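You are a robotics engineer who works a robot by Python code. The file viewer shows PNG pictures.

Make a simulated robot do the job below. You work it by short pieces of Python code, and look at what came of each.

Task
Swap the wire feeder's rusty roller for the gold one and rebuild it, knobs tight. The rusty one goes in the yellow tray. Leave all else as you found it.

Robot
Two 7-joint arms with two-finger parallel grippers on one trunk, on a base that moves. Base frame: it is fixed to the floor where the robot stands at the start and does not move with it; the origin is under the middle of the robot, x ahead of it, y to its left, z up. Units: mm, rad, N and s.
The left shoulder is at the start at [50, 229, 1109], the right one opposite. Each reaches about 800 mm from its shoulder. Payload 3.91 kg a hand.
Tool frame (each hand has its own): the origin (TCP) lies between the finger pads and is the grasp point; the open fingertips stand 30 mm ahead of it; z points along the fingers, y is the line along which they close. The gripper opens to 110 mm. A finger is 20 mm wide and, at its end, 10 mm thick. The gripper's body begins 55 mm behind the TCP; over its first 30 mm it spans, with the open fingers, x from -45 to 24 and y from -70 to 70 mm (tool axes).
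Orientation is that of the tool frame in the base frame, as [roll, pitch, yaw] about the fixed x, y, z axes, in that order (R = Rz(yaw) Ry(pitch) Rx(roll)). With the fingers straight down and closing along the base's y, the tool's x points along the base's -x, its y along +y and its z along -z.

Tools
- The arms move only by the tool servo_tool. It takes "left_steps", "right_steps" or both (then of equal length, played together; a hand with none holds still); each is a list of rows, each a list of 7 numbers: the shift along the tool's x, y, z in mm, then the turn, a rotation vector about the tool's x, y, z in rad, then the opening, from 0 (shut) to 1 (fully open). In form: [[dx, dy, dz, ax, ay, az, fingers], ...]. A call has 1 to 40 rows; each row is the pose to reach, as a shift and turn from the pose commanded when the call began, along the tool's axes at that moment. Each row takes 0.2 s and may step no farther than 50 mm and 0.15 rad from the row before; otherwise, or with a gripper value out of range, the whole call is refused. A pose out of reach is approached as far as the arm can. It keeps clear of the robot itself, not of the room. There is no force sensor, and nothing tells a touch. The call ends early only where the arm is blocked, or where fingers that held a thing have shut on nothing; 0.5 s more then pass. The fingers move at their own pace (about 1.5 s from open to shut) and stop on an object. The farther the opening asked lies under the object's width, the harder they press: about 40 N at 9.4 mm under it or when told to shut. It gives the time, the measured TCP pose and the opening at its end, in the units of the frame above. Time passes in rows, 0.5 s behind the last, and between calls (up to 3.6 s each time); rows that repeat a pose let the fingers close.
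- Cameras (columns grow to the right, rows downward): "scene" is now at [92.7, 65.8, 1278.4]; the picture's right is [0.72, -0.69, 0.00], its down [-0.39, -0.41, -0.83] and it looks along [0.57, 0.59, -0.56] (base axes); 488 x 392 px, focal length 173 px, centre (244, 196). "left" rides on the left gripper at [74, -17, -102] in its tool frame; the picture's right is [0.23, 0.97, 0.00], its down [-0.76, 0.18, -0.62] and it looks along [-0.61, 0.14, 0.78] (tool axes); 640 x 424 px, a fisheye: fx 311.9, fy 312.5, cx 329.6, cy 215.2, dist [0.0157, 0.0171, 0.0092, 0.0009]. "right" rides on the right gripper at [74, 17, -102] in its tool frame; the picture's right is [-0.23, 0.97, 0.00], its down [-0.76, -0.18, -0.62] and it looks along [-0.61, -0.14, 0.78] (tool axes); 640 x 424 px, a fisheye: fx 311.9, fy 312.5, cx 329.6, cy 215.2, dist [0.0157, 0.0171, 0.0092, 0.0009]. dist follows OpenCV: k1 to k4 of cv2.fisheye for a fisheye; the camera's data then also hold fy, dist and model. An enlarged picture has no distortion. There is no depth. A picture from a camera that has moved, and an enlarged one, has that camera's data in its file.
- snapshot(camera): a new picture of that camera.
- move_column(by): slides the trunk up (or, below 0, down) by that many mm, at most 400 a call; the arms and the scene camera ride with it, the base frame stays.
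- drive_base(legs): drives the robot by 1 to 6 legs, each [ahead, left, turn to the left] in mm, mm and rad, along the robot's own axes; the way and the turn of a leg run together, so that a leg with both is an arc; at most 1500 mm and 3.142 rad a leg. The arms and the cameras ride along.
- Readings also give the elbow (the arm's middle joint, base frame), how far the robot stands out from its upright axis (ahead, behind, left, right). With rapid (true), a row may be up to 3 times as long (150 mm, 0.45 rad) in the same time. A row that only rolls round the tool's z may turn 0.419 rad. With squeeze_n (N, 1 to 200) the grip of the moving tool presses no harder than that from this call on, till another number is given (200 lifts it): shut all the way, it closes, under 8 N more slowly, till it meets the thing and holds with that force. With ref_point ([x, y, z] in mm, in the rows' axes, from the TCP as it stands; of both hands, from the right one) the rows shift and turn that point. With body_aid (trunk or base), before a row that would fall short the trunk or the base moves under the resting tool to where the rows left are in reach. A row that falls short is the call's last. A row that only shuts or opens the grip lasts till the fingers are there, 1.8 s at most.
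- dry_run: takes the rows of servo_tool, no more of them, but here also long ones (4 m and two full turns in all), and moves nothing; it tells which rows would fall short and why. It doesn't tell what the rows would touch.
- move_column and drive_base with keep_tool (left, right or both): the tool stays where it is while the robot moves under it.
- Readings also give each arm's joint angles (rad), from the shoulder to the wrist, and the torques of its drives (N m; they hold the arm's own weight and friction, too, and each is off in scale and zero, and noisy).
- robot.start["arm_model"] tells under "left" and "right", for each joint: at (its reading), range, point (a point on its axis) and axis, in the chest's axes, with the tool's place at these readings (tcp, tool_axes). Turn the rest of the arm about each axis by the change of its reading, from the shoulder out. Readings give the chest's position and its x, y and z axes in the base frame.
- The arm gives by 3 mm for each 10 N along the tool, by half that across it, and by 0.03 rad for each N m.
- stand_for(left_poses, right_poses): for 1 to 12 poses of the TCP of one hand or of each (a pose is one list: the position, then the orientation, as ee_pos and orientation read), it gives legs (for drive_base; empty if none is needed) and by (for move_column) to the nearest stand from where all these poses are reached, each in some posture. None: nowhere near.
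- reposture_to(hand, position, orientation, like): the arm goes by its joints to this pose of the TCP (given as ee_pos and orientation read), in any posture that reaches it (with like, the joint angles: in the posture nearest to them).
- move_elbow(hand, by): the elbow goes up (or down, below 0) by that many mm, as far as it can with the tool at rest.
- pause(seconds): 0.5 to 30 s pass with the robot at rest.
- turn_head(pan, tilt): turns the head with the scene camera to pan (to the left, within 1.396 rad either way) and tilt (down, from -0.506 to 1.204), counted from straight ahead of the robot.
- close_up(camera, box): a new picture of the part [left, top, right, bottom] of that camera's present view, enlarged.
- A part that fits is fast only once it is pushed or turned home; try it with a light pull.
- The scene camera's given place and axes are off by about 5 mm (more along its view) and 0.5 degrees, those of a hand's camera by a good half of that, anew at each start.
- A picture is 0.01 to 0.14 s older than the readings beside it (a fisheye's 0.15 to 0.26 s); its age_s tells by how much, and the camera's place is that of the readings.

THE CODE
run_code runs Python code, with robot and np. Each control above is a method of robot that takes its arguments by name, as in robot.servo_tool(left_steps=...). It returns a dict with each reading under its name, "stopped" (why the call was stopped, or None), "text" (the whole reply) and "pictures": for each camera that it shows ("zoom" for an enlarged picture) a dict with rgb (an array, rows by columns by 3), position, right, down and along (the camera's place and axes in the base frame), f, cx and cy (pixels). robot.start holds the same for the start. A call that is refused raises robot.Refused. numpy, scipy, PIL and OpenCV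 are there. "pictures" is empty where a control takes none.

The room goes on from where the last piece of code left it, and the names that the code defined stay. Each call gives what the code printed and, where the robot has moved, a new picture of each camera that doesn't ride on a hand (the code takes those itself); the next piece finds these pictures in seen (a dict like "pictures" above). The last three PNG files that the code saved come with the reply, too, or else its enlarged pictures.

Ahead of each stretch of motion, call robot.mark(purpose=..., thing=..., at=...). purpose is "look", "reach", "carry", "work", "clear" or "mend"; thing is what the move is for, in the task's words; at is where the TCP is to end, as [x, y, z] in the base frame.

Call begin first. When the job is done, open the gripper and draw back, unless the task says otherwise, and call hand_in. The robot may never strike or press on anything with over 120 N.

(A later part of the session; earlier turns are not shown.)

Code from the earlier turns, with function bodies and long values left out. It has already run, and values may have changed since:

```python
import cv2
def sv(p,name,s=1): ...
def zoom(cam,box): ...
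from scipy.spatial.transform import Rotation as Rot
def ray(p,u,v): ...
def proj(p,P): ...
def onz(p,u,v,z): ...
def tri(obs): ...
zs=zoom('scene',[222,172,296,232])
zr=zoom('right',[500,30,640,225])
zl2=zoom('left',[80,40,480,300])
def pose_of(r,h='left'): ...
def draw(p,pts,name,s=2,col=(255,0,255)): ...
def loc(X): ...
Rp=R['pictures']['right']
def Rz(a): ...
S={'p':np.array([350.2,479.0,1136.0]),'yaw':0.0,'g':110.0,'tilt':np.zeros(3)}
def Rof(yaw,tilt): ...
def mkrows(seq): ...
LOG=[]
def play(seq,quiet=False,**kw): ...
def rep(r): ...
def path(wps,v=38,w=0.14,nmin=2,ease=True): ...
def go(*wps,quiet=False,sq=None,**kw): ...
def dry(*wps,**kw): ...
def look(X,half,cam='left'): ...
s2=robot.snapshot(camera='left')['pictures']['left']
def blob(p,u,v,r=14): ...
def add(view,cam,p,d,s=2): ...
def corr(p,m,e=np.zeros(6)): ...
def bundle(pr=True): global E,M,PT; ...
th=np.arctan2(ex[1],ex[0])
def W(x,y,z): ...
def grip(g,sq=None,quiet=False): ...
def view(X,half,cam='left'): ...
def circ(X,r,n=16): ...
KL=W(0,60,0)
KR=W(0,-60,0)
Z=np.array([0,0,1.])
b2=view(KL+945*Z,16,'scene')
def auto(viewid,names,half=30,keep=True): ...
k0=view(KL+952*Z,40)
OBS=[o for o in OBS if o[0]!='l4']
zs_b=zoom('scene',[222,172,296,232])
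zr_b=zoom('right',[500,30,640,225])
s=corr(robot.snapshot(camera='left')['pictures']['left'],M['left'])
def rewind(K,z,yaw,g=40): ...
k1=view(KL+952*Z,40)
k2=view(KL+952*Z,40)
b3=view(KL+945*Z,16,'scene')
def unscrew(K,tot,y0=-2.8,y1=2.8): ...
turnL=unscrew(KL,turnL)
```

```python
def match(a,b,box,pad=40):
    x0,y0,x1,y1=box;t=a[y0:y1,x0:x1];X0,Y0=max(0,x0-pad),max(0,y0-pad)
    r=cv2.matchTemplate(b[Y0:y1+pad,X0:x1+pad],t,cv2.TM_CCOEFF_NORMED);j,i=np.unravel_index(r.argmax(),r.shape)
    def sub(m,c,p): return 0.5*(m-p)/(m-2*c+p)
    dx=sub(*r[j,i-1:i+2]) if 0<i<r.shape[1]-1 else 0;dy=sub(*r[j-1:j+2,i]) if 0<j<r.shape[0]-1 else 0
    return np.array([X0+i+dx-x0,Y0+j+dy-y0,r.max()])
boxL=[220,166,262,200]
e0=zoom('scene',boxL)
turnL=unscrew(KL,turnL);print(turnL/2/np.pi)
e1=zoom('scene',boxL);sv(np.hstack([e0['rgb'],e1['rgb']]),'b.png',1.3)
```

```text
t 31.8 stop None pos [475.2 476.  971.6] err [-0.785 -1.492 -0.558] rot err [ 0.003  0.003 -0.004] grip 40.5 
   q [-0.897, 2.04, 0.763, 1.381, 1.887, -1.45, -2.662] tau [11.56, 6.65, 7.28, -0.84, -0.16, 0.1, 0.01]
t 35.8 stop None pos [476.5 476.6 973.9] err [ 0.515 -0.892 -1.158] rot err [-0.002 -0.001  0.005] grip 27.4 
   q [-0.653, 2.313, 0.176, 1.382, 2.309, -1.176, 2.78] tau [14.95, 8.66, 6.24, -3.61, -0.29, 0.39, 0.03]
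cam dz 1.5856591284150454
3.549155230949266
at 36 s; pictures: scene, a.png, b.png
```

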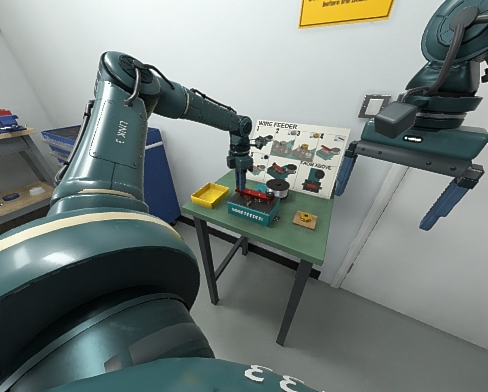

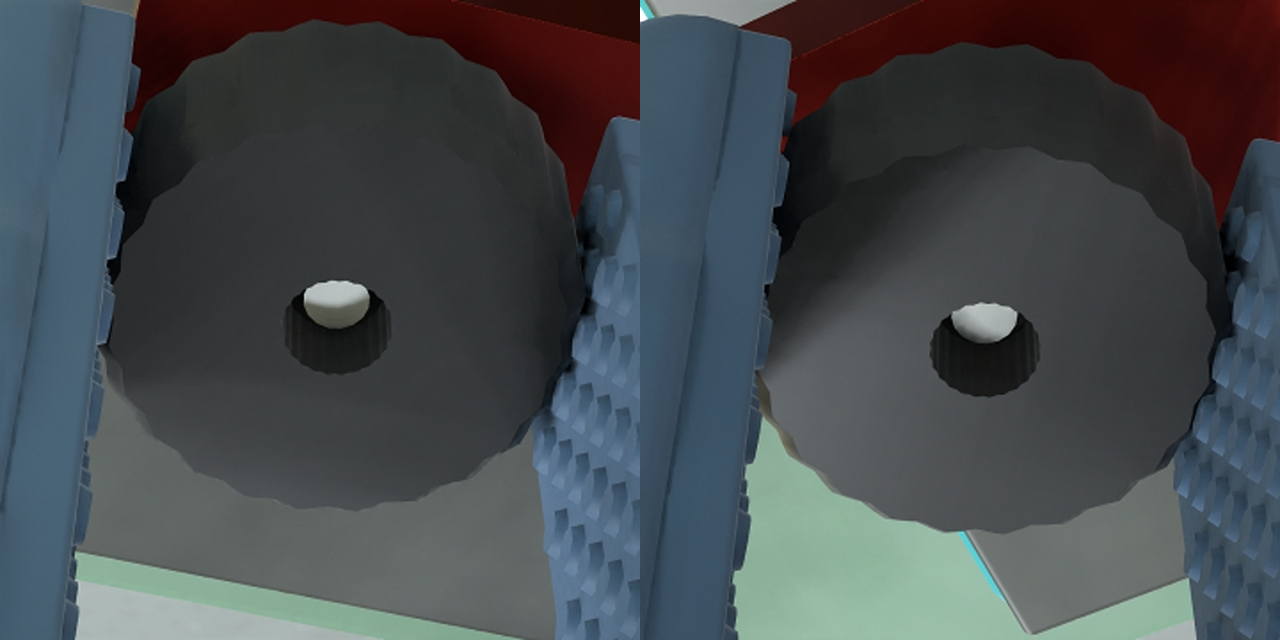

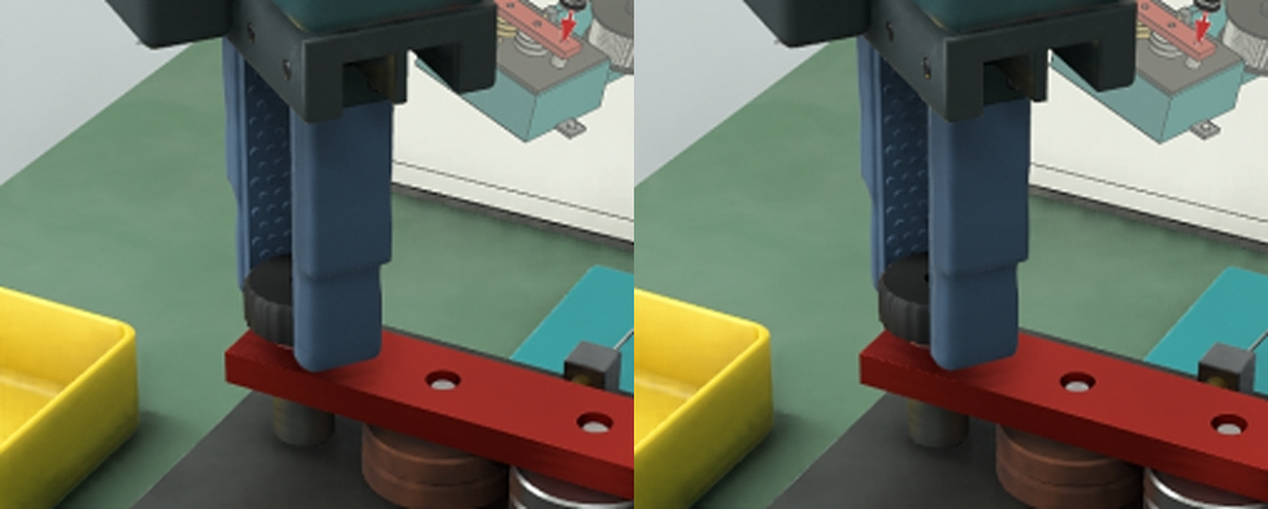

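```python
def rise(e0,e1):
    a=match(e0['rgb'],e1['rgb'],(215,185,305,235),15);b=match(e0['rgb'],e1['rgb'],(315,275,470,345),15)
    print('finger',a,'feeder',b,'rise px',b[1]-a[1]);return b[1]-a[1]
rise(e0,e1);e0=e1
turnL=unscrew(KL,turnL);print(turnL/2/np.pi)
e1=zoom('scene',boxL);rise(e0,e1);sv(np.hstack([e0['rgb'],e1['rgb']]),'b.png',1.3)
```

```text
finger [ 2.241 -1.239  0.992] feeder [0.023 1.291 0.992] rise px 2.530383750796318
t 39.6 stop None pos [476.5 476.8 973.3] err [ 0.515 -0.692  0.251] rot err [ 0.     0.003 -0.001] grip 40.6 
   q [-0.897, 2.039, 0.764, 1.377, 1.89, -1.452, -2.665] tau [11.35, 6.63, 7.2, -0.45, -0.16, 0.08, -0.02]
t 43.7 stop None pos [475.1 477.7 975.3] err [-0.885  0.208 -0.649] rot err [-0.004 -0.003  0.001] grip 26.7 
   q [-0.648, 2.285, 0.209, 1.384, 2.274, -1.197, 2.791] tau [11.44, 8.4, 5.1, -2.83, -0.3, -0.13, 0.02]
cam dz 2.2973746060911253
4.44042291226388
finger [-4.418 -7.991  0.981] feeder [-0.977 -1.517  0.99 ] rise px 6.473972543142736
at 44 s; pictures: scene, a.png, b.png
```

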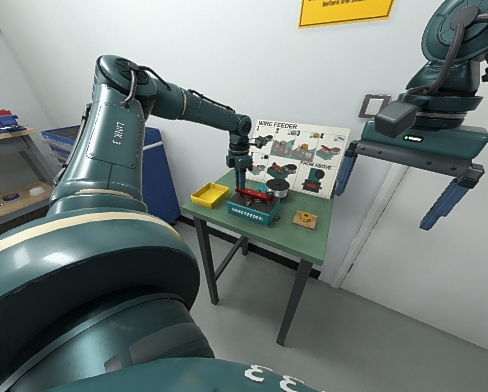

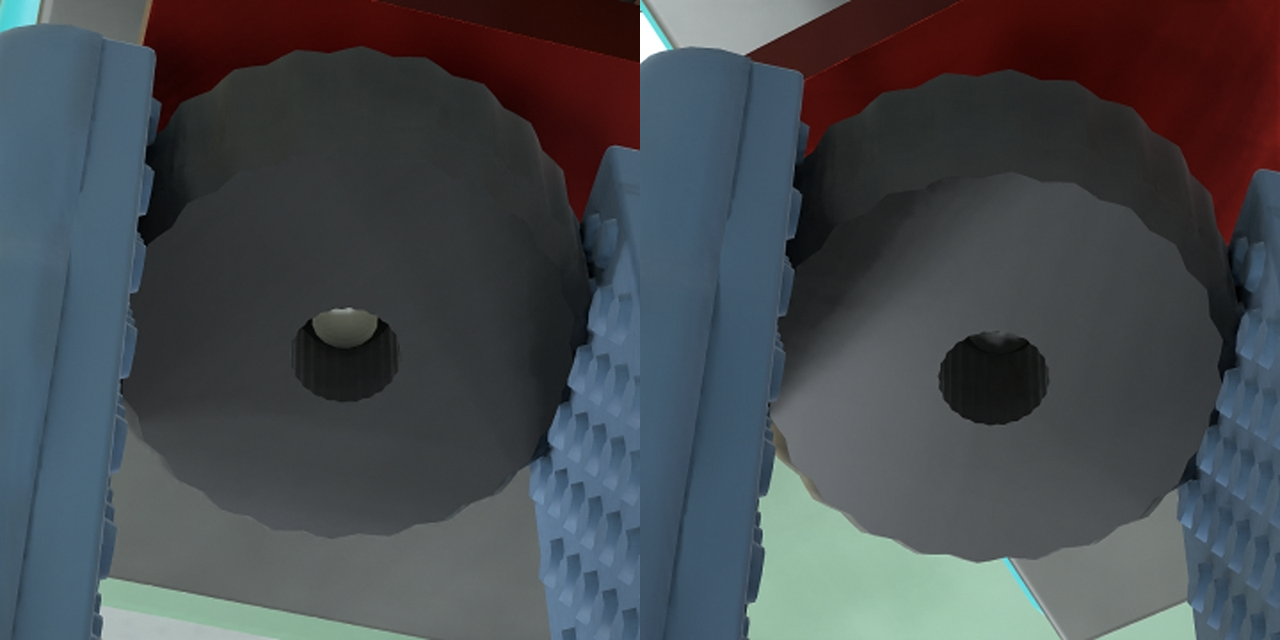

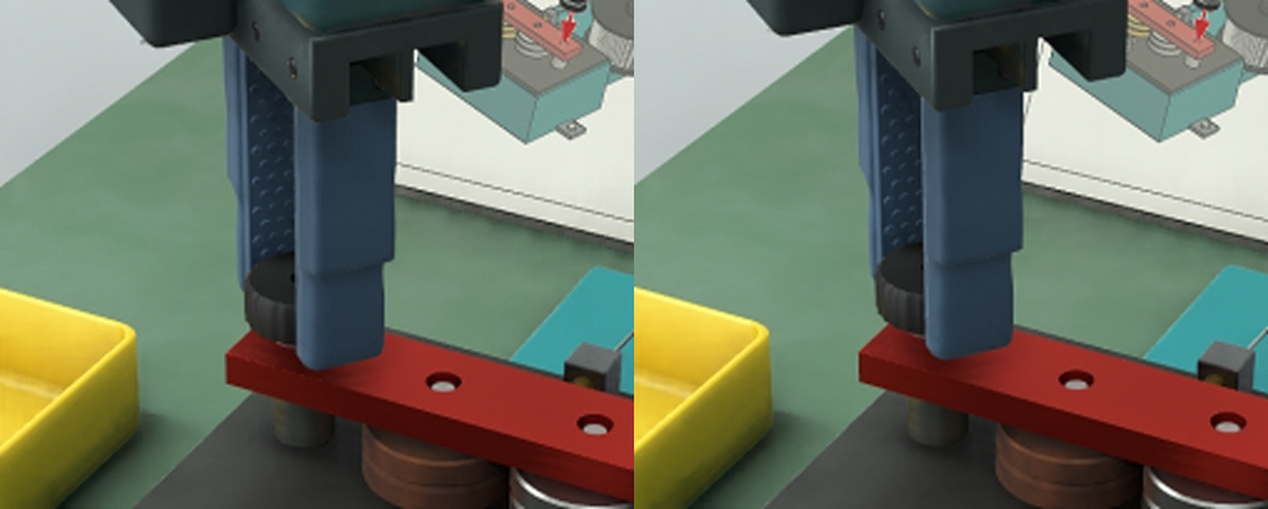

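```python
PL=W(-32,-238,0);PR=W(-32,-160,0);PB=W(-75,-188,0)
robot.mark(purpose='carry',thing='left knob',at=list(PL+882*Z))
r=go((KL+996*Z,None,None),v=8)
assert r['left_ee_pos'][2]>993 and r['left_grip_width']>24
def tail(seq,f=0.12):
    a=seq[-2] if len(seq)>1 else (S['p'],S['yaw'],S['g'],S['tilt']);b=seq[-1]
    return seq[:-1]+[tuple(y+(x-y)*f for x,y in zip(a,b)),b]
def gos(*wps,sq=None,quiet=False,**kw):
    return play(tail(path(wps,**kw)),quiet=quiet,**({'squeeze_n':sq} if sq else {}))
wps=[(W(-3,45,1012),2.5,None),(W(-20,-130,1008),1.4,None),(W(-29,-205,970),0.85,None),(PL+905*Z,th,None)]
assert dry(*wps)['text'].startswith('every')
gos(*wps)
s=corr(robot.snapshot(camera='left')['pictures']['left'],M['left']);draw(s,PT.values(),'a.png')
sv(view(PL+870*Z,35,'scene'),'b.png',2)
```

```text
t 44.7 stop None pos [476.4 477.6 995. ] err [ 0.415  0.108 -1.   ] rot err [ 0.002  0.    -0.   ] grip 27.1 
   q [-0.621, 2.3, 0.216, 1.36, 2.285, -1.251, 2.782] tau [12.02, 8.95, 5.84, -2.57, -0.08, 0.02, 0.01]
left hand would fall short: row 17, 18, 19, 20 (row 17: joint 1, 2 at its end (1 is at the shoulder); short by 6.0 mm and 0.035 rad; another posture of the arm reaches the last pose; with body_aid the robot looks for a place from which the rows are in reach)
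Traceback (most recent call last):
  File "code18", line 11, in <module>
    assert dry(*wps)['text'].startswith('every')
           ~~~~~~~~~~~~~~~~~~~~~~~~~~~~^^^^^^^^^
AssertionError
at 45 s; pictures: scene
```

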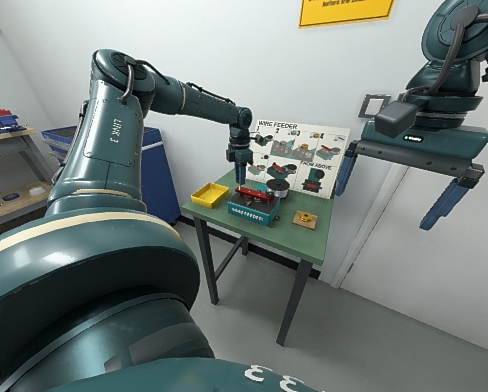

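```python
AM=robot.start['arm_model']['left'];lo,hi=np.array(AM['range']).T
def fk(q):
    Rm=np.eye(3);t=np.zeros(3);el=None
    for i in range(7):
        a=np.array(AM['axis'][i]);a/=np.linalg.norm(a);pt=np.array(AM['point'][i])
        if i==3: el=Rm@pt+t
        Ri=Rot.from_rotvec(a*(q[i]-AM['at'][i])).as_matrix()
        t=Rm@(pt-Ri@pt)+t;Rm=Rm@Ri
    return Rm@np.array(AM['tcp'])+t,Rm@np.array(AM['tool_axes']).T,el
print(fk(S['r']['left_joint angles']),S['r']['chest position'])
from scipy.optimize import minimize
def best(Pw,cz,q0):
    def con(x):
        p,Rm,_=fk(np.r_[x[:6],0]);return np.r_[(p+cz*Z-Pw)/300,Rm[:2,2]]
    s=minimize(lambda x:-x[6],np.r_[q0[:6],0],constraints=[{'type':'eq','fun':con},{'type':'ineq','fun':lambda x:np.r_[x[:6]-lo[:6]-x[6],hi[:6]-x[:6]-x[6]]}],method='SLSQP')
    return s.x,s.success
T=dict(PL=PL+882*Z,PR=PR+882*Z,PB=PB+882*Z,gold=W(37,-191,892),roll=W(0,20,941),KR=KR+970*Z,KLhi=KL+1015*Z,tray=W(-4,202,885),trayhi=W(-4,202,1000),bl=W(85,115,882))
for cz in (1110,1030,970,920):
    print(cz)
    for n,Pw in T.items():
        x,ok=best(Pw,cz,S['r']['left_joint angles']);x2,ok2=best(Pw,cz,[1.5,.7,-1.5,1.3,1.5,-1.5])
        print('  ',n,x,ok,fk(np.r_[x[:6],0])[2].round()+cz*Z,'| other',x2[6].round(2),ok2)
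```

```text
(array([ 476.224,  477.426, -112.913]), array([[ 0.942, -0.336, -0.001],
       [-0.336, -0.942,  0.   ],
       [-0.001,  0.   , -1.   ]]), array([187.915, 457.294, 159.159])) [-0.4, -0.4, 1109.8]
1110
   PL [-1.251  2.665  0.916  1.395  1.972 -1.15  -0.099] True [ 322.  357. 1187.] | other 0.67 True
   PR [-1.108  2.521  0.71   1.531  2.028 -1.054  0.044] True [ 289.  399. 1213.] | other 0.66 True
   PB [-1.105  2.519  0.776  1.69   1.934 -1.054  0.047] True [ 289.  398. 1214.] | other 0.67 True
   gold [-1.269  2.683  0.831  1.096  2.121 -1.198 -0.117] True [ 326.  353. 1182.] | other 0.64 True
   roll [-0.82   2.234  0.442  1.429  2.109 -1.195  0.332] True [ 207.  468. 1232.] | other 0.53 True
   KR [-0.911  2.325  0.678  1.437  2.071 -1.292  0.241] True [ 234.  446. 1233.] | other 0.52 True
   KLhi [-0.716  2.13   0.57   1.344  2.026 -1.459  0.436] True [ 177.  486. 1230.] | other 0.4 True
   tray [-0.827  2.158 -0.     1.12   2.434 -1.048  0.325] True [ 190.  487. 1211.] | other 0.6 True
   trayhi [-0.613  2.027  0.315  1.086  2.062 -1.455  0.539] True [ 147.  505. 1215.] | other 0.36 True
   bl [-1.255  2.516 -0.001  0.66   2.944 -1.177 -0.103] True [ 295.  411. 1169.] | other 0.61 True
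1030
   PL [-1.194  2.607  1.1    1.393  1.943 -1.375 -0.042] True [ 310.  371. 1123.] | other 0.59 True
   PR [-1.033  2.447  0.885  1.529  2.006 -1.293  0.119] True [ 270.  415. 1146.] | other 0.57 True
   PB [-1.031  2.445  0.949  1.688  1.96  -1.291  0.121] True [ 269.  415. 1148.] | other 0.59 True
   gold [-1.216  2.63   1.042  1.083  2.01  -1.424 -0.064] True [ 315.  366. 1117.] | other 0.55 True
   roll [-0.766  2.179  0.654  1.374  2.031 -1.465  0.386] True [ 191.  476. 1154.] | other 0.41 True
   KR [-0.883  2.297  0.892  1.356  2.023 -1.547  0.269] True [ 226.  450. 1158.] | other 0.42 True
   KLhi [-0.637  2.199  0.627  1.217  2.071 -1.641  0.367] True [ 177.  473. 1174.] | other 0.28 True
   tray [-0.642  2.056  0.193  1.115  2.154 -1.327  0.51 ] True [ 154.  501. 1137.] | other 0.43 True
   trayhi [-0.53   2.154  0.256  0.954  2.172 -1.596  0.411] True [ 155.  485. 1171.] | other 0.23 True
   bl [-1.095  2.499  0.052  0.656  2.805 -1.326  0.057] True [ 280.  414. 1126.] | other 0.48 True
970
   PL [-1.181  2.594  1.267  1.344  1.914 -1.558 -0.029] True [ 306.  374. 1069.] | other 0.53 True
   PR [-1.009  2.422  1.036  1.482  1.996 -1.478  0.143] True [ 262.  420. 1092.] | other 0.51 True
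   PB [-1.006  2.42   1.099  1.642  1.98  -1.474  0.146] True [ 261.  420. 1093.] | other 0.53 True
   gold [-1.211  2.625  1.242  1.017  1.911 -1.615 -0.059] True [ 313.  366. 1062.] | other 0.47 True
   roll [-0.745  2.196  0.786  1.284  2.016 -1.638  0.369] True [ 191.  472. 1102.] | other 0.32 True
   KR [-0.901  2.315  1.085  1.244  1.974 -1.742  0.251] True [ 231.  445. 1101.] | other 0.33 True
   KLhi [-0.586  2.307  0.597  1.061  2.154 -1.748  0.259] True [ 183.  451. 1141.] | other 0.2 True
   tray [-0.577  2.06   0.299  1.055  2.087 -1.501  0.506] True [ 148.  500. 1086.] | other 0.32 True
   trayhi [-0.543  2.273  0.216  0.77   2.283 -1.714  0.293] True [ 172.  463. 1134.] | other 0.15 True
   bl [-1.05   2.463  0.271  0.555  2.578 -1.504  0.102] True [ 272.  419. 1075.] | other 0.38 True
920
   PL [-1.195  2.608  1.442  1.271  1.861 -1.728 -0.043] True [ 309.  369. 1019.] | other 0.47 True
   PR [-1.011  2.424  1.183  1.412  1.978 -1.637  0.141] True [ 262.  419. 1044.] | other 0.45 True
   PB [-1.007  2.421  1.244  1.573  1.985 -1.632  0.144] True [ 261.  419. 1046.] | other 0.47 True
   gold [-1.239  2.653  1.479  0.918  1.766 -1.799 -0.088] True [ 318.  357. 1010.] | other 0.4 True
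   roll [-0.672  2.279  0.747  1.172  2.089 -1.72   0.287] True [ 193.  456. 1077.] | other 0.26 True
   KR [-0.832  2.392  1.068  1.111  2.022 -1.833  0.174] True [ 233.  427. 1074.] | other 0.26 True
   KLhi [-0.584  2.412  0.579  0.873  2.217 -1.854  0.153] True [ 195.  427. 1110.] | other 0.12 True
   tray [-0.532  2.145  0.259  0.965  2.164 -1.587  0.42 ] True [ 154.  486. 1059.] | other 0.24 True
   trayhi [-0.633  2.402  0.102  0.497  2.468 -1.844  0.163] True [ 202.  436. 1094.] | other 0.06 True
   bl [-1.089  2.503  0.387  0.333  2.505 -1.688  0.063] True [ 283.  408. 1021.] | other 0.27 True
at 45 s; pictures: none, as the robot has not moved
```

```python
T.pop('bl');T['KL']=KL+970*Z
for dx,dy in [(80,-80),(120,-80),(120,-120),(150,-80),(150,-110)]:
    out={}
    for n,Pw in T.items():
        x,ok=best(Pw-[dx,dy,0],1110,S['r']['left_joint angles']);
        Rm=fk(np.r_[x[:6],0])[1]
        out[n]=(float(x[6].round(2)) if ok else None,round(float(np.arctan2(-Rm[1,0],-Rm[0,0])),2))
    print(dx,dy,out)
print(tri([(corr(zl2,M['left']),615/2,355/2),(corr(Rp,M['right']),541/1.5,62/1.5)]))
```

```text
80 -80 {'PL': (0.16, -0.75), 'PR': (0.31, -0.59), 'PB': (0.32, -0.79), 'gold': (0.14, -0.43), 'roll': (0.67, -0.07), 'KR': (0.55, -0.27), 'KLhi': (0.56, 0.1), 'tray': (0.56, 0.56), 'trayhi': (0.58, 0.58), 'KL': (0.63, 0.07)}
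120 -80 {'PL': (0.23, -0.86), 'PR': (0.41, -0.68), 'PB': (0.35, -0.86), 'gold': (0.23, -0.53), 'roll': (0.69, -0.09), 'KR': (0.63, -0.31), 'KLhi': (0.57, 0.09), 'tray': (0.78, 0.52), 'trayhi': (0.59, 0.56), 'KL': (0.64, 0.06)}
120 -120 {'PL': (0.29, -0.73), 'PR': (0.48, -0.54), 'PB': (0.4, -0.71), 'gold': (0.28, -0.4), 'roll': (0.69, 0.05), 'KR': (0.63, -0.18), 'KLhi': (0.57, 0.23), 'tray': (0.68, 0.68), 'trayhi': (0.58, 0.76), 'KL': (0.64, 0.2)}
150 -80 {'PL': (0.28, -0.93), 'PR': (0.4, -0.71), 'PB': (0.24, -0.91), 'gold': (0.3, -0.6), 'roll': (0.68, -0.09), 'KR': (0.6, -0.31), 'KLhi': (0.56, 0.09), 'tray': (0.76, 0.51), 'trayhi': (0.58, 0.56), 'KL': (0.63, 0.06)}
150 -110 {'PL': (0.34, -0.83), 'PR': (0.45, -0.6), 'PB': (0.28, -0.79), 'gold': (0.34, -0.5), 'roll': (0.68, 0.01), 'KR': (0.64, -0.22), 'KLhi': (0.56, 0.19), 'tray': (0.78, 0.65), 'trayhi': (0.59, 0.69), 'KL': (0.63, 0.16)}
(array([512.267, 172.073, -13.02 ]), [5.57, 5.57])
at 45 s; pictures: none, as the robot has not moved
```

```python
print('foot',onz(Rp,210/1.5,158/1.5,0),'benchtop',onz(Rp,22/1.5,338/1.5,850),onz(Rp,22/1.5,338/1.5,950),'shelf',onz(Rp,10/1.5,38/1.5,200))
s=robot.snapshot(camera='left')['pictures']['left']
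pts=[np.array([120+330*np.cos(a),-110+330*np.sin(a),0]) for a in np.arange(0,6.28,.3)]
draw(s,pts,'a.png');draw(s2,pts,'b.png')
draw(robot.snapshot(camera='right')['pictures']['right'],pts,'c.png')
```

```text
foot [ 487.428 -820.941    0.   ] benchtop [ 496.342 -719.555  850.   ] [ 455.065 -510.212  950.   ] shelf [  -98.883 -1137.701   200.   ]
at 45 s; pictures: a.png, b.png, c.png
```

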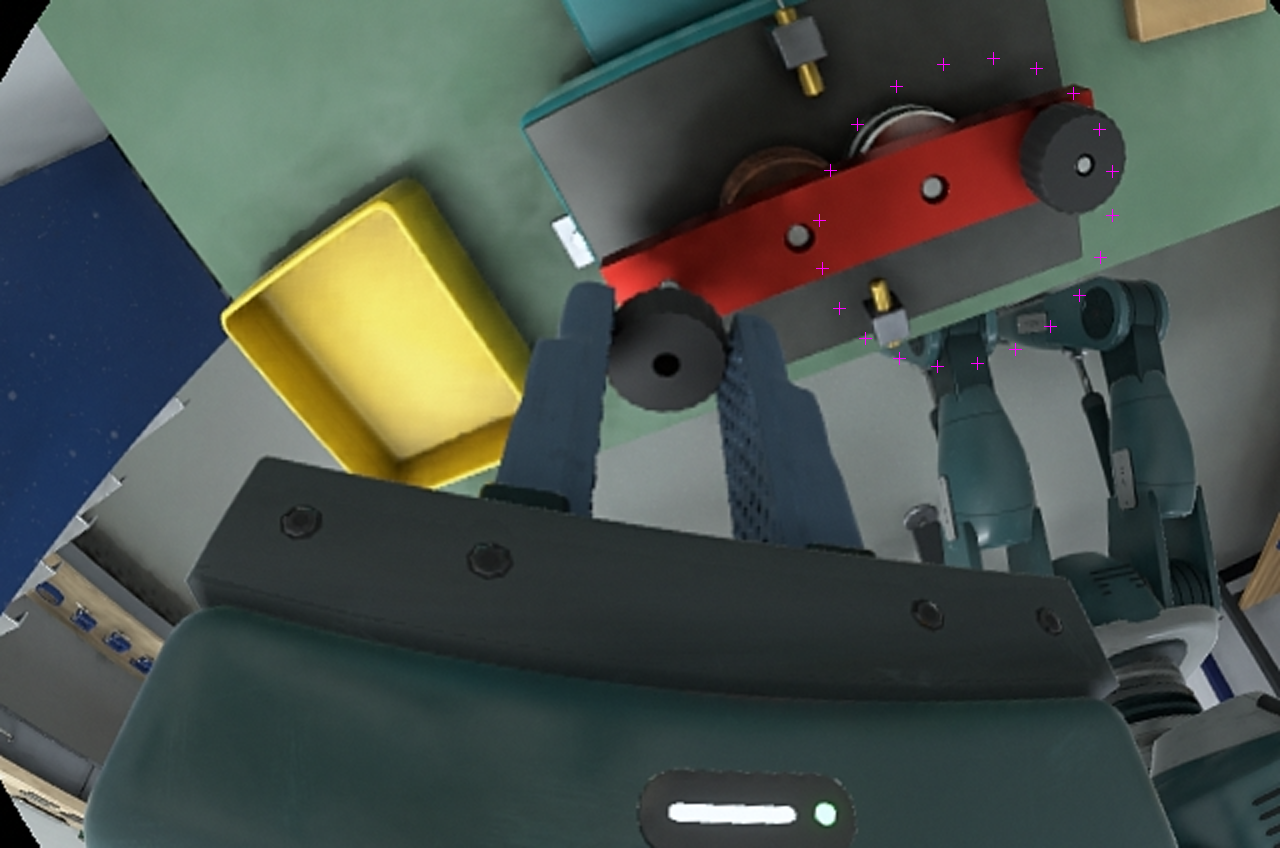

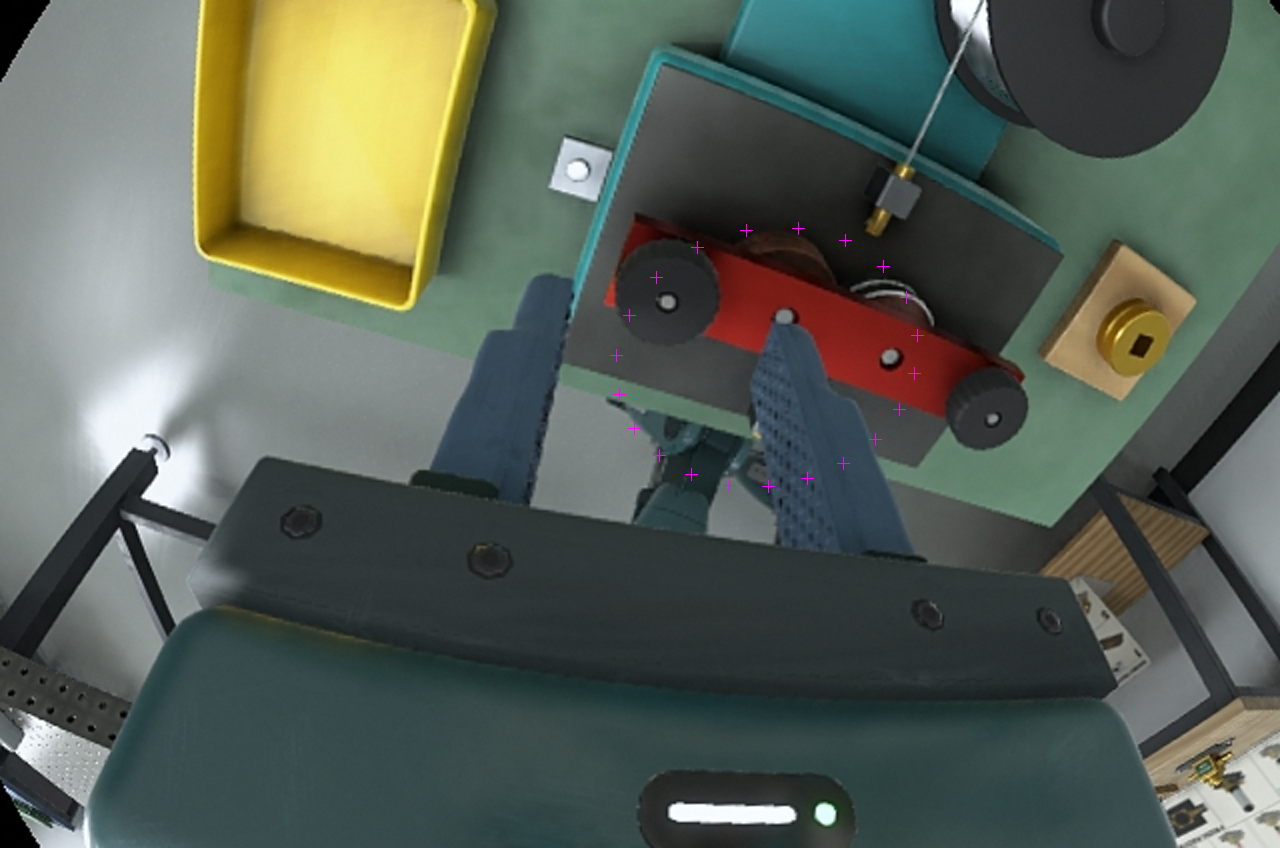

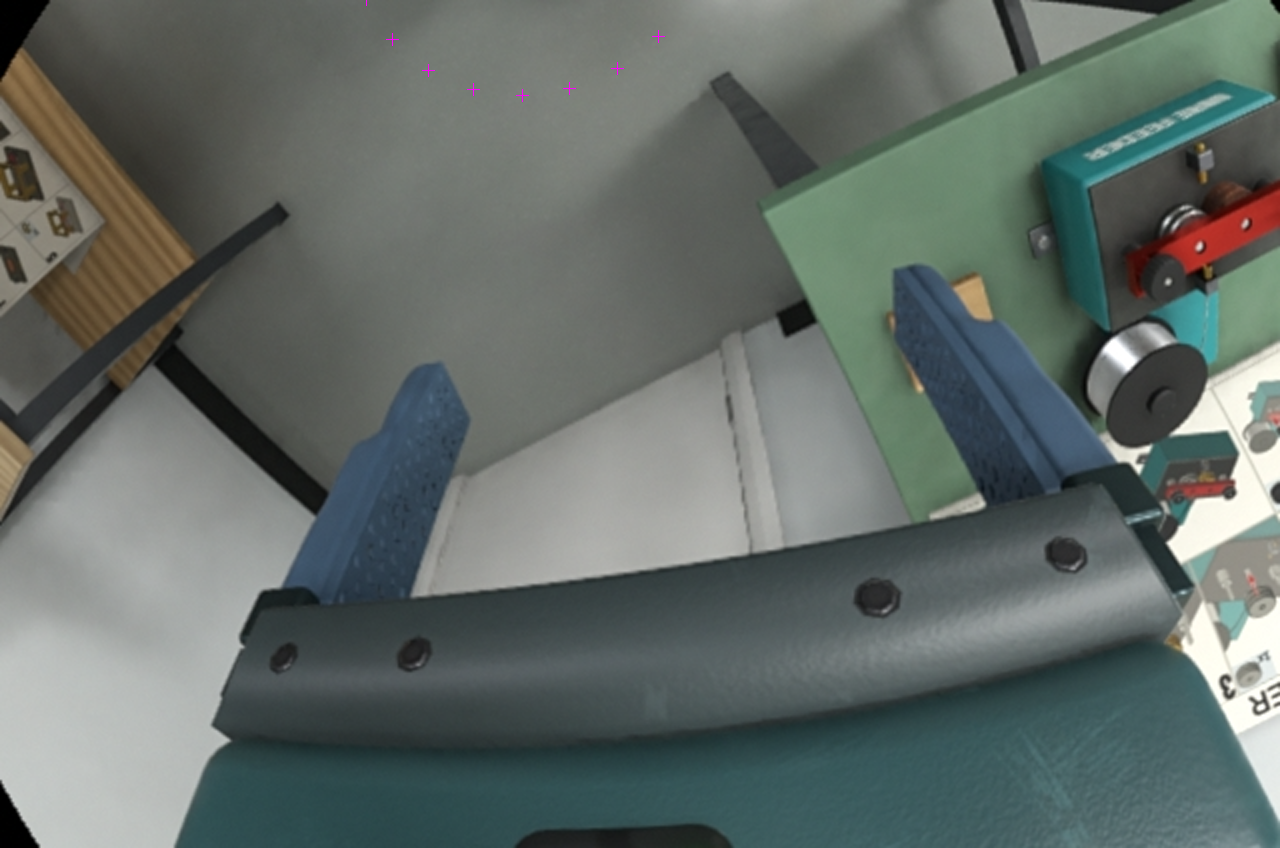

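```python
mid=PL-[120,-110,0]
wps=[(KL*0.8+mid*0.2+1008*Z,2.4,None),(mid+1000*Z,0.9,None)]
assert dry(*wps)['text'].startswith('every')
go(*wps)
r=robot.drive_base(legs=[[120,-110,0]]);print(r['text'])
s=corr(robot.snapshot(camera='left')['pictures']['left'],M['left']);draw(s,PT.values(),'a.png')
draw(view(W(0,-80,900),70,'scene'),PT.values(),'b.png');
```

```text
every row is in reach
t 48.1 stop None pos [ 417.9  294.4 1000. ] err [-1.803 -0.23   0.   ] rot err [ 0.001 -0.002 -0.004] grip 26.8 
   q [-0.585, 2.279, 0.559, 1.918, 2.08, -1.255, 1.555] tau [10.4, 5.8, 6.37, -1.57, 0.02, 0.04, 0.0]
time_s: 50.0
left_ee_pos: [537.3, 182.1, 999.1]
left_orientation: [3.141, -0.001, -2.242]
left_grip_width: 26.8
left_joint angles: [-0.588, 2.281, 0.559, 1.916, 2.082, -1.253, 1.557]
left_joint torques: [10.82, 6.04, 6.44, -1.7, -0.03, 0.02, 0.02]
left_elbow: [298.6, 345.8, 1271.8]
right_ee_pos: [528.0, -36.8, 1135.5]
right_orientation: [-3.141, 0.001, -3.141]
right_grip_width: 109.8
right_joint angles: [1.939, -0.031, -1.326, 1.253, -1.278, 1.894, -1.765]
right_joint torques: [12.73, 1.12, 5.67, -0.64, -0.12, 0.37, -0.02]
right_elbow: [458.4, -310.2, 1223.9]
trunk travel left (down, up): [-329.0, 174.0]
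robot x, y, heading: [121.0, -111.0, 0.005]
stands out: [478.0, 295.0, 532.0, 295.0]
chest position: [118.2, -110.0, 1108.7]
chest axes: [[1.0, 0.0014, -0.0003], [-0.0014, 1.0, 0.0003], [0.0003, -0.0003, 1.0]]
head pan, tilt: [0.803, 0.599]
at 50 s; pictures: scene, a.png, b.png
```

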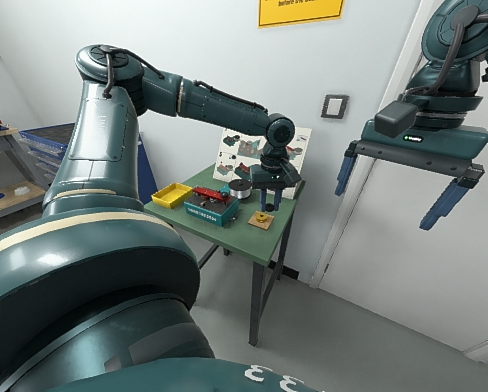

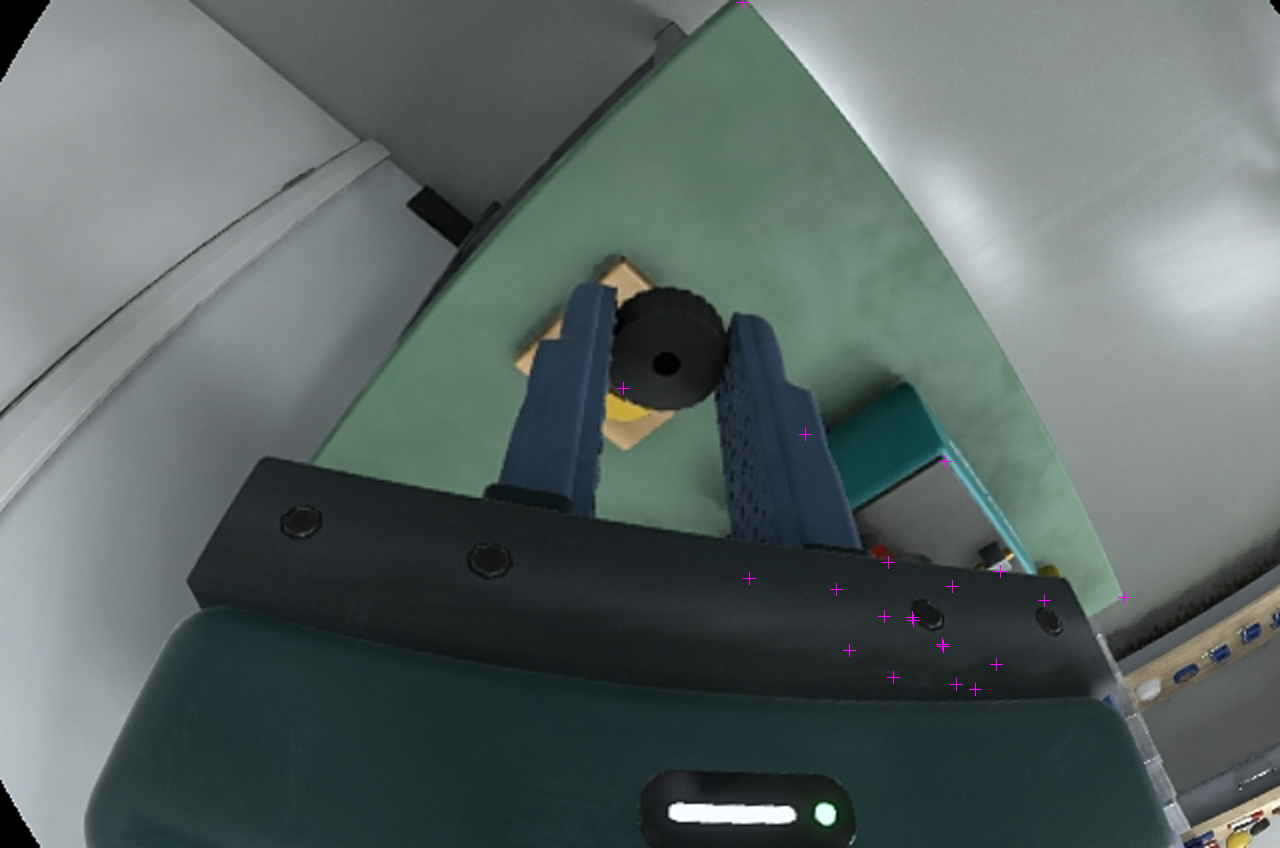

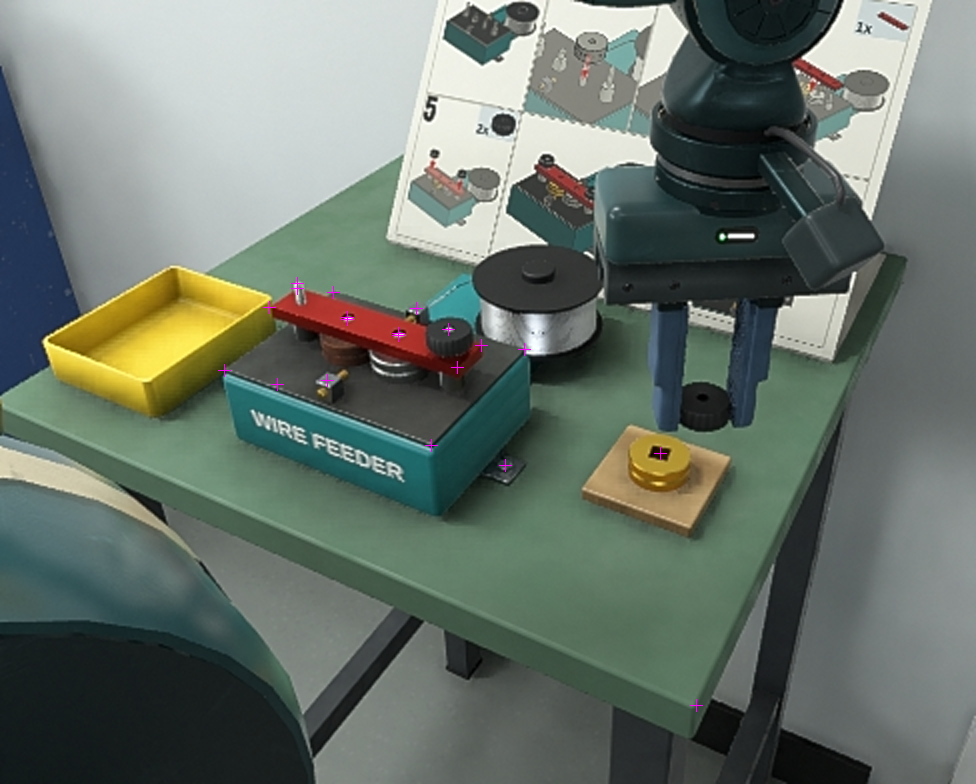

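```python
S['p']=S['p']+np.array([118.7,-111.0,0]);nlog0=len(LOG)
wps=[(PL+900*Z,0.1,None)]
assert dry(*wps,(PL+881*Z,None,None))['text'].startswith('every')
seq=path(wps)+[(PL+z*Z,0.1,0,S['tilt']) for z in (892,887,884.5,884)]
play(seq)
a=view(PL+860*Z,14,'scene');ar=view(PL+860*Z,30,'right')
sv(np.hstack([cv2.resize(a['rgb'],(797,640)),ar['rgb']]),'a.png')
```

```text
every row is in reach
t 52.8 stop None pos [539.3 186.  885. ] err [-0.403  1.37   1.   ] rot err [-0.002 -0.003 -0.   ] grip 26.8 
   q [-0.887, 2.253, 0.559, 1.944, 1.836, -1.026, 0.866] tau [11.17, 4.71, 6.49, -0.63, -0.07, 0.17, -0.02]
at 53 s; pictures: scene, a.png
```

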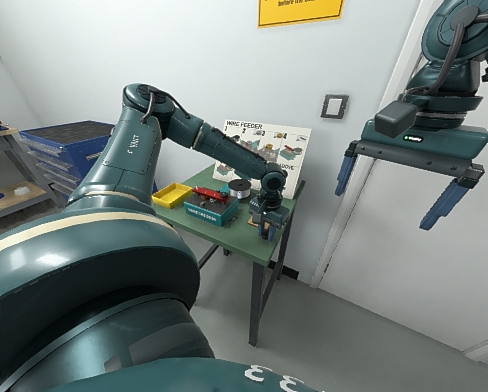

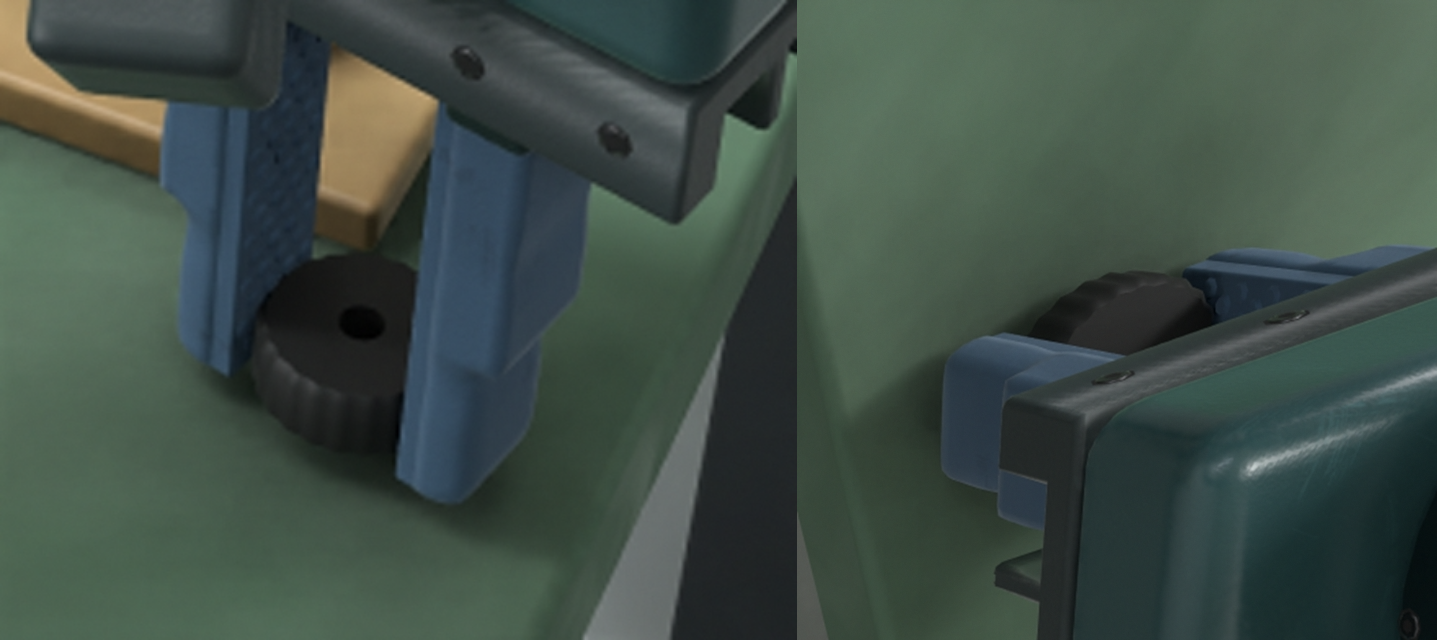

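```python
bx=[250,215,290,247]
e0=zoom('scene',bx);q0=S['r']['left_joint angles']
go((PL+881.3*Z,None,None));e1=zoom('scene',bx);print('fk dz',fk(S['r']['left_joint angles'])[0]-fk(q0)[0])
HB=[293,142,373,222]
h0=zoom('left',HB)
robot.mark(purpose='clear',thing='left knob',at=list(PL+930*Z))
grip(44);h1=zoom('left',HB);e2=zoom('scene',bx)
sv(np.hstack([e0['rgb'],e1['rgb'],e2['rgb']]),'a.png');sv(np.hstack([h0['rgb'],h1['rgb']]),'b.png')
```

```text
t 53.3 stop None pos [537.1 186.2 883.5] err [-2.603  1.57   2.2  ] rot err [-0.    -0.003 -0.   ] grip 26.8 
   q [-0.892, 2.257, 0.559, 1.944, 1.833, -1.021, 0.869] tau [10.53, 4.75, 6.07, -0.86, -0.21, 0.19, -0.01]
fk dz [ 0.103 -0.893 -1.677]
t 54.1 stop None pos [538.1 185.3 881.2] err [-1.603  0.67  -0.1  ] rot err [-0.    -0.003 -0.   ] grip 43.8 
   q [-0.894, 2.257, 0.557, 1.944, 1.831, -1.019, 0.869] tau [11.92, 4.33, 6.36, -0.11, -0.1, 0.09, 0.01]
at 54 s; pictures: scene, a.png, b.png
```

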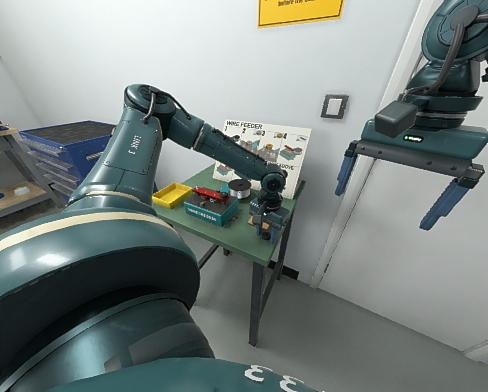

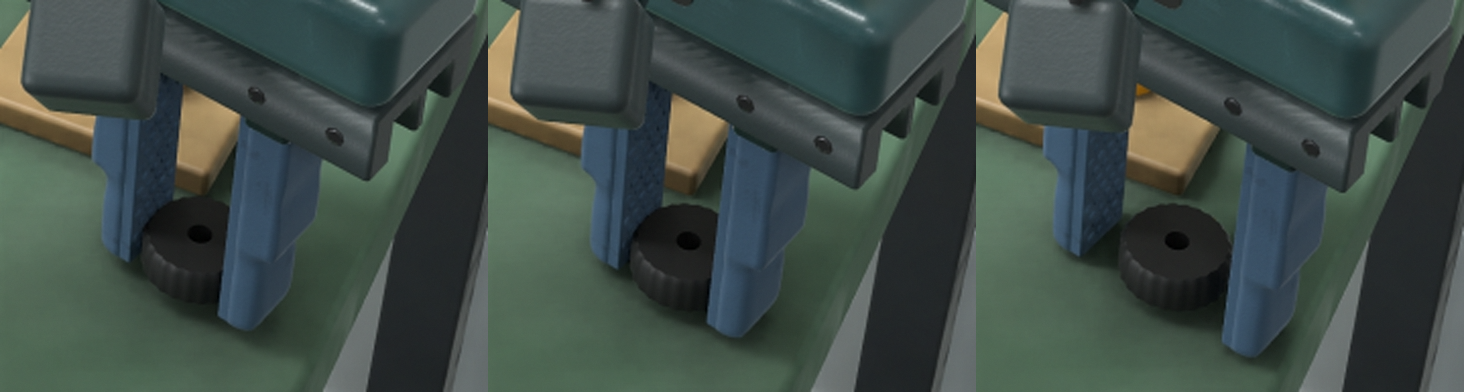

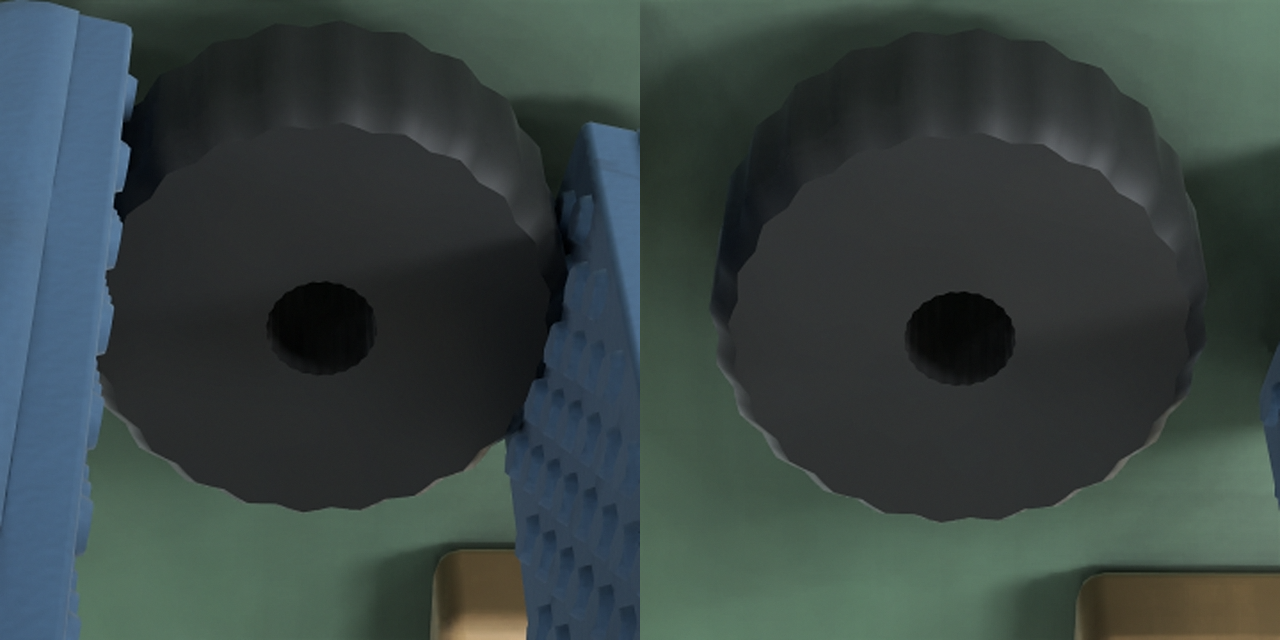

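```python
robot.mark(purpose='reach',thing='right knob',at=list(KR+969.5*Z))
wps=[(PL+915*Z,0.0,44),(W(-25,-200,985),-0.9,None),(W(-8,-110,1015),-2.1,None),(KR+998*Z,-3.0,None)]
assert dry(*wps)['text'].startswith('every')
gos(*wps)
o=auto('m1',['studL','studR','pinL','pinR'],keep=False)
s=corr(robot.snapshot(camera='left')['pictures']['left'],M['left']);draw(s,PT.values(),'a.png')
g1=view(PT['gold'],40);sv(g1,'b.png');sv(view(PT['studL']-8*Z,30),'c.png')
dry((KR+970*Z,None,None),(None,2.6,None),w=0.41)
```

```text
every row is in reach
t 59.4 stop None pos [513.9 364.6 997.6] err [ 0.03   0.971 -0.4  ] rot err [-0.006  0.    -0.001] grip 43.8 
   q [-0.604, 1.747, 0.726, 1.707, 1.735, -1.662, -2.747] tau [9.13, 9.44, 7.67, 0.26, -0.18, 0.01, 0.06]
m1 studL off [-1.1    0.001  0.   ] dia 6.09
m1 studR off [-0.787 -0.377  0.   ] dia 3.95
m1 pinL off [-0.875 -0.234  0.   ] dia 6.98
m1 pinR off [-0.863 -0.26   0.   ] dia 5.77
every row is in reach
at 59 s; pictures: scene, a.png, b.png, c.png
```

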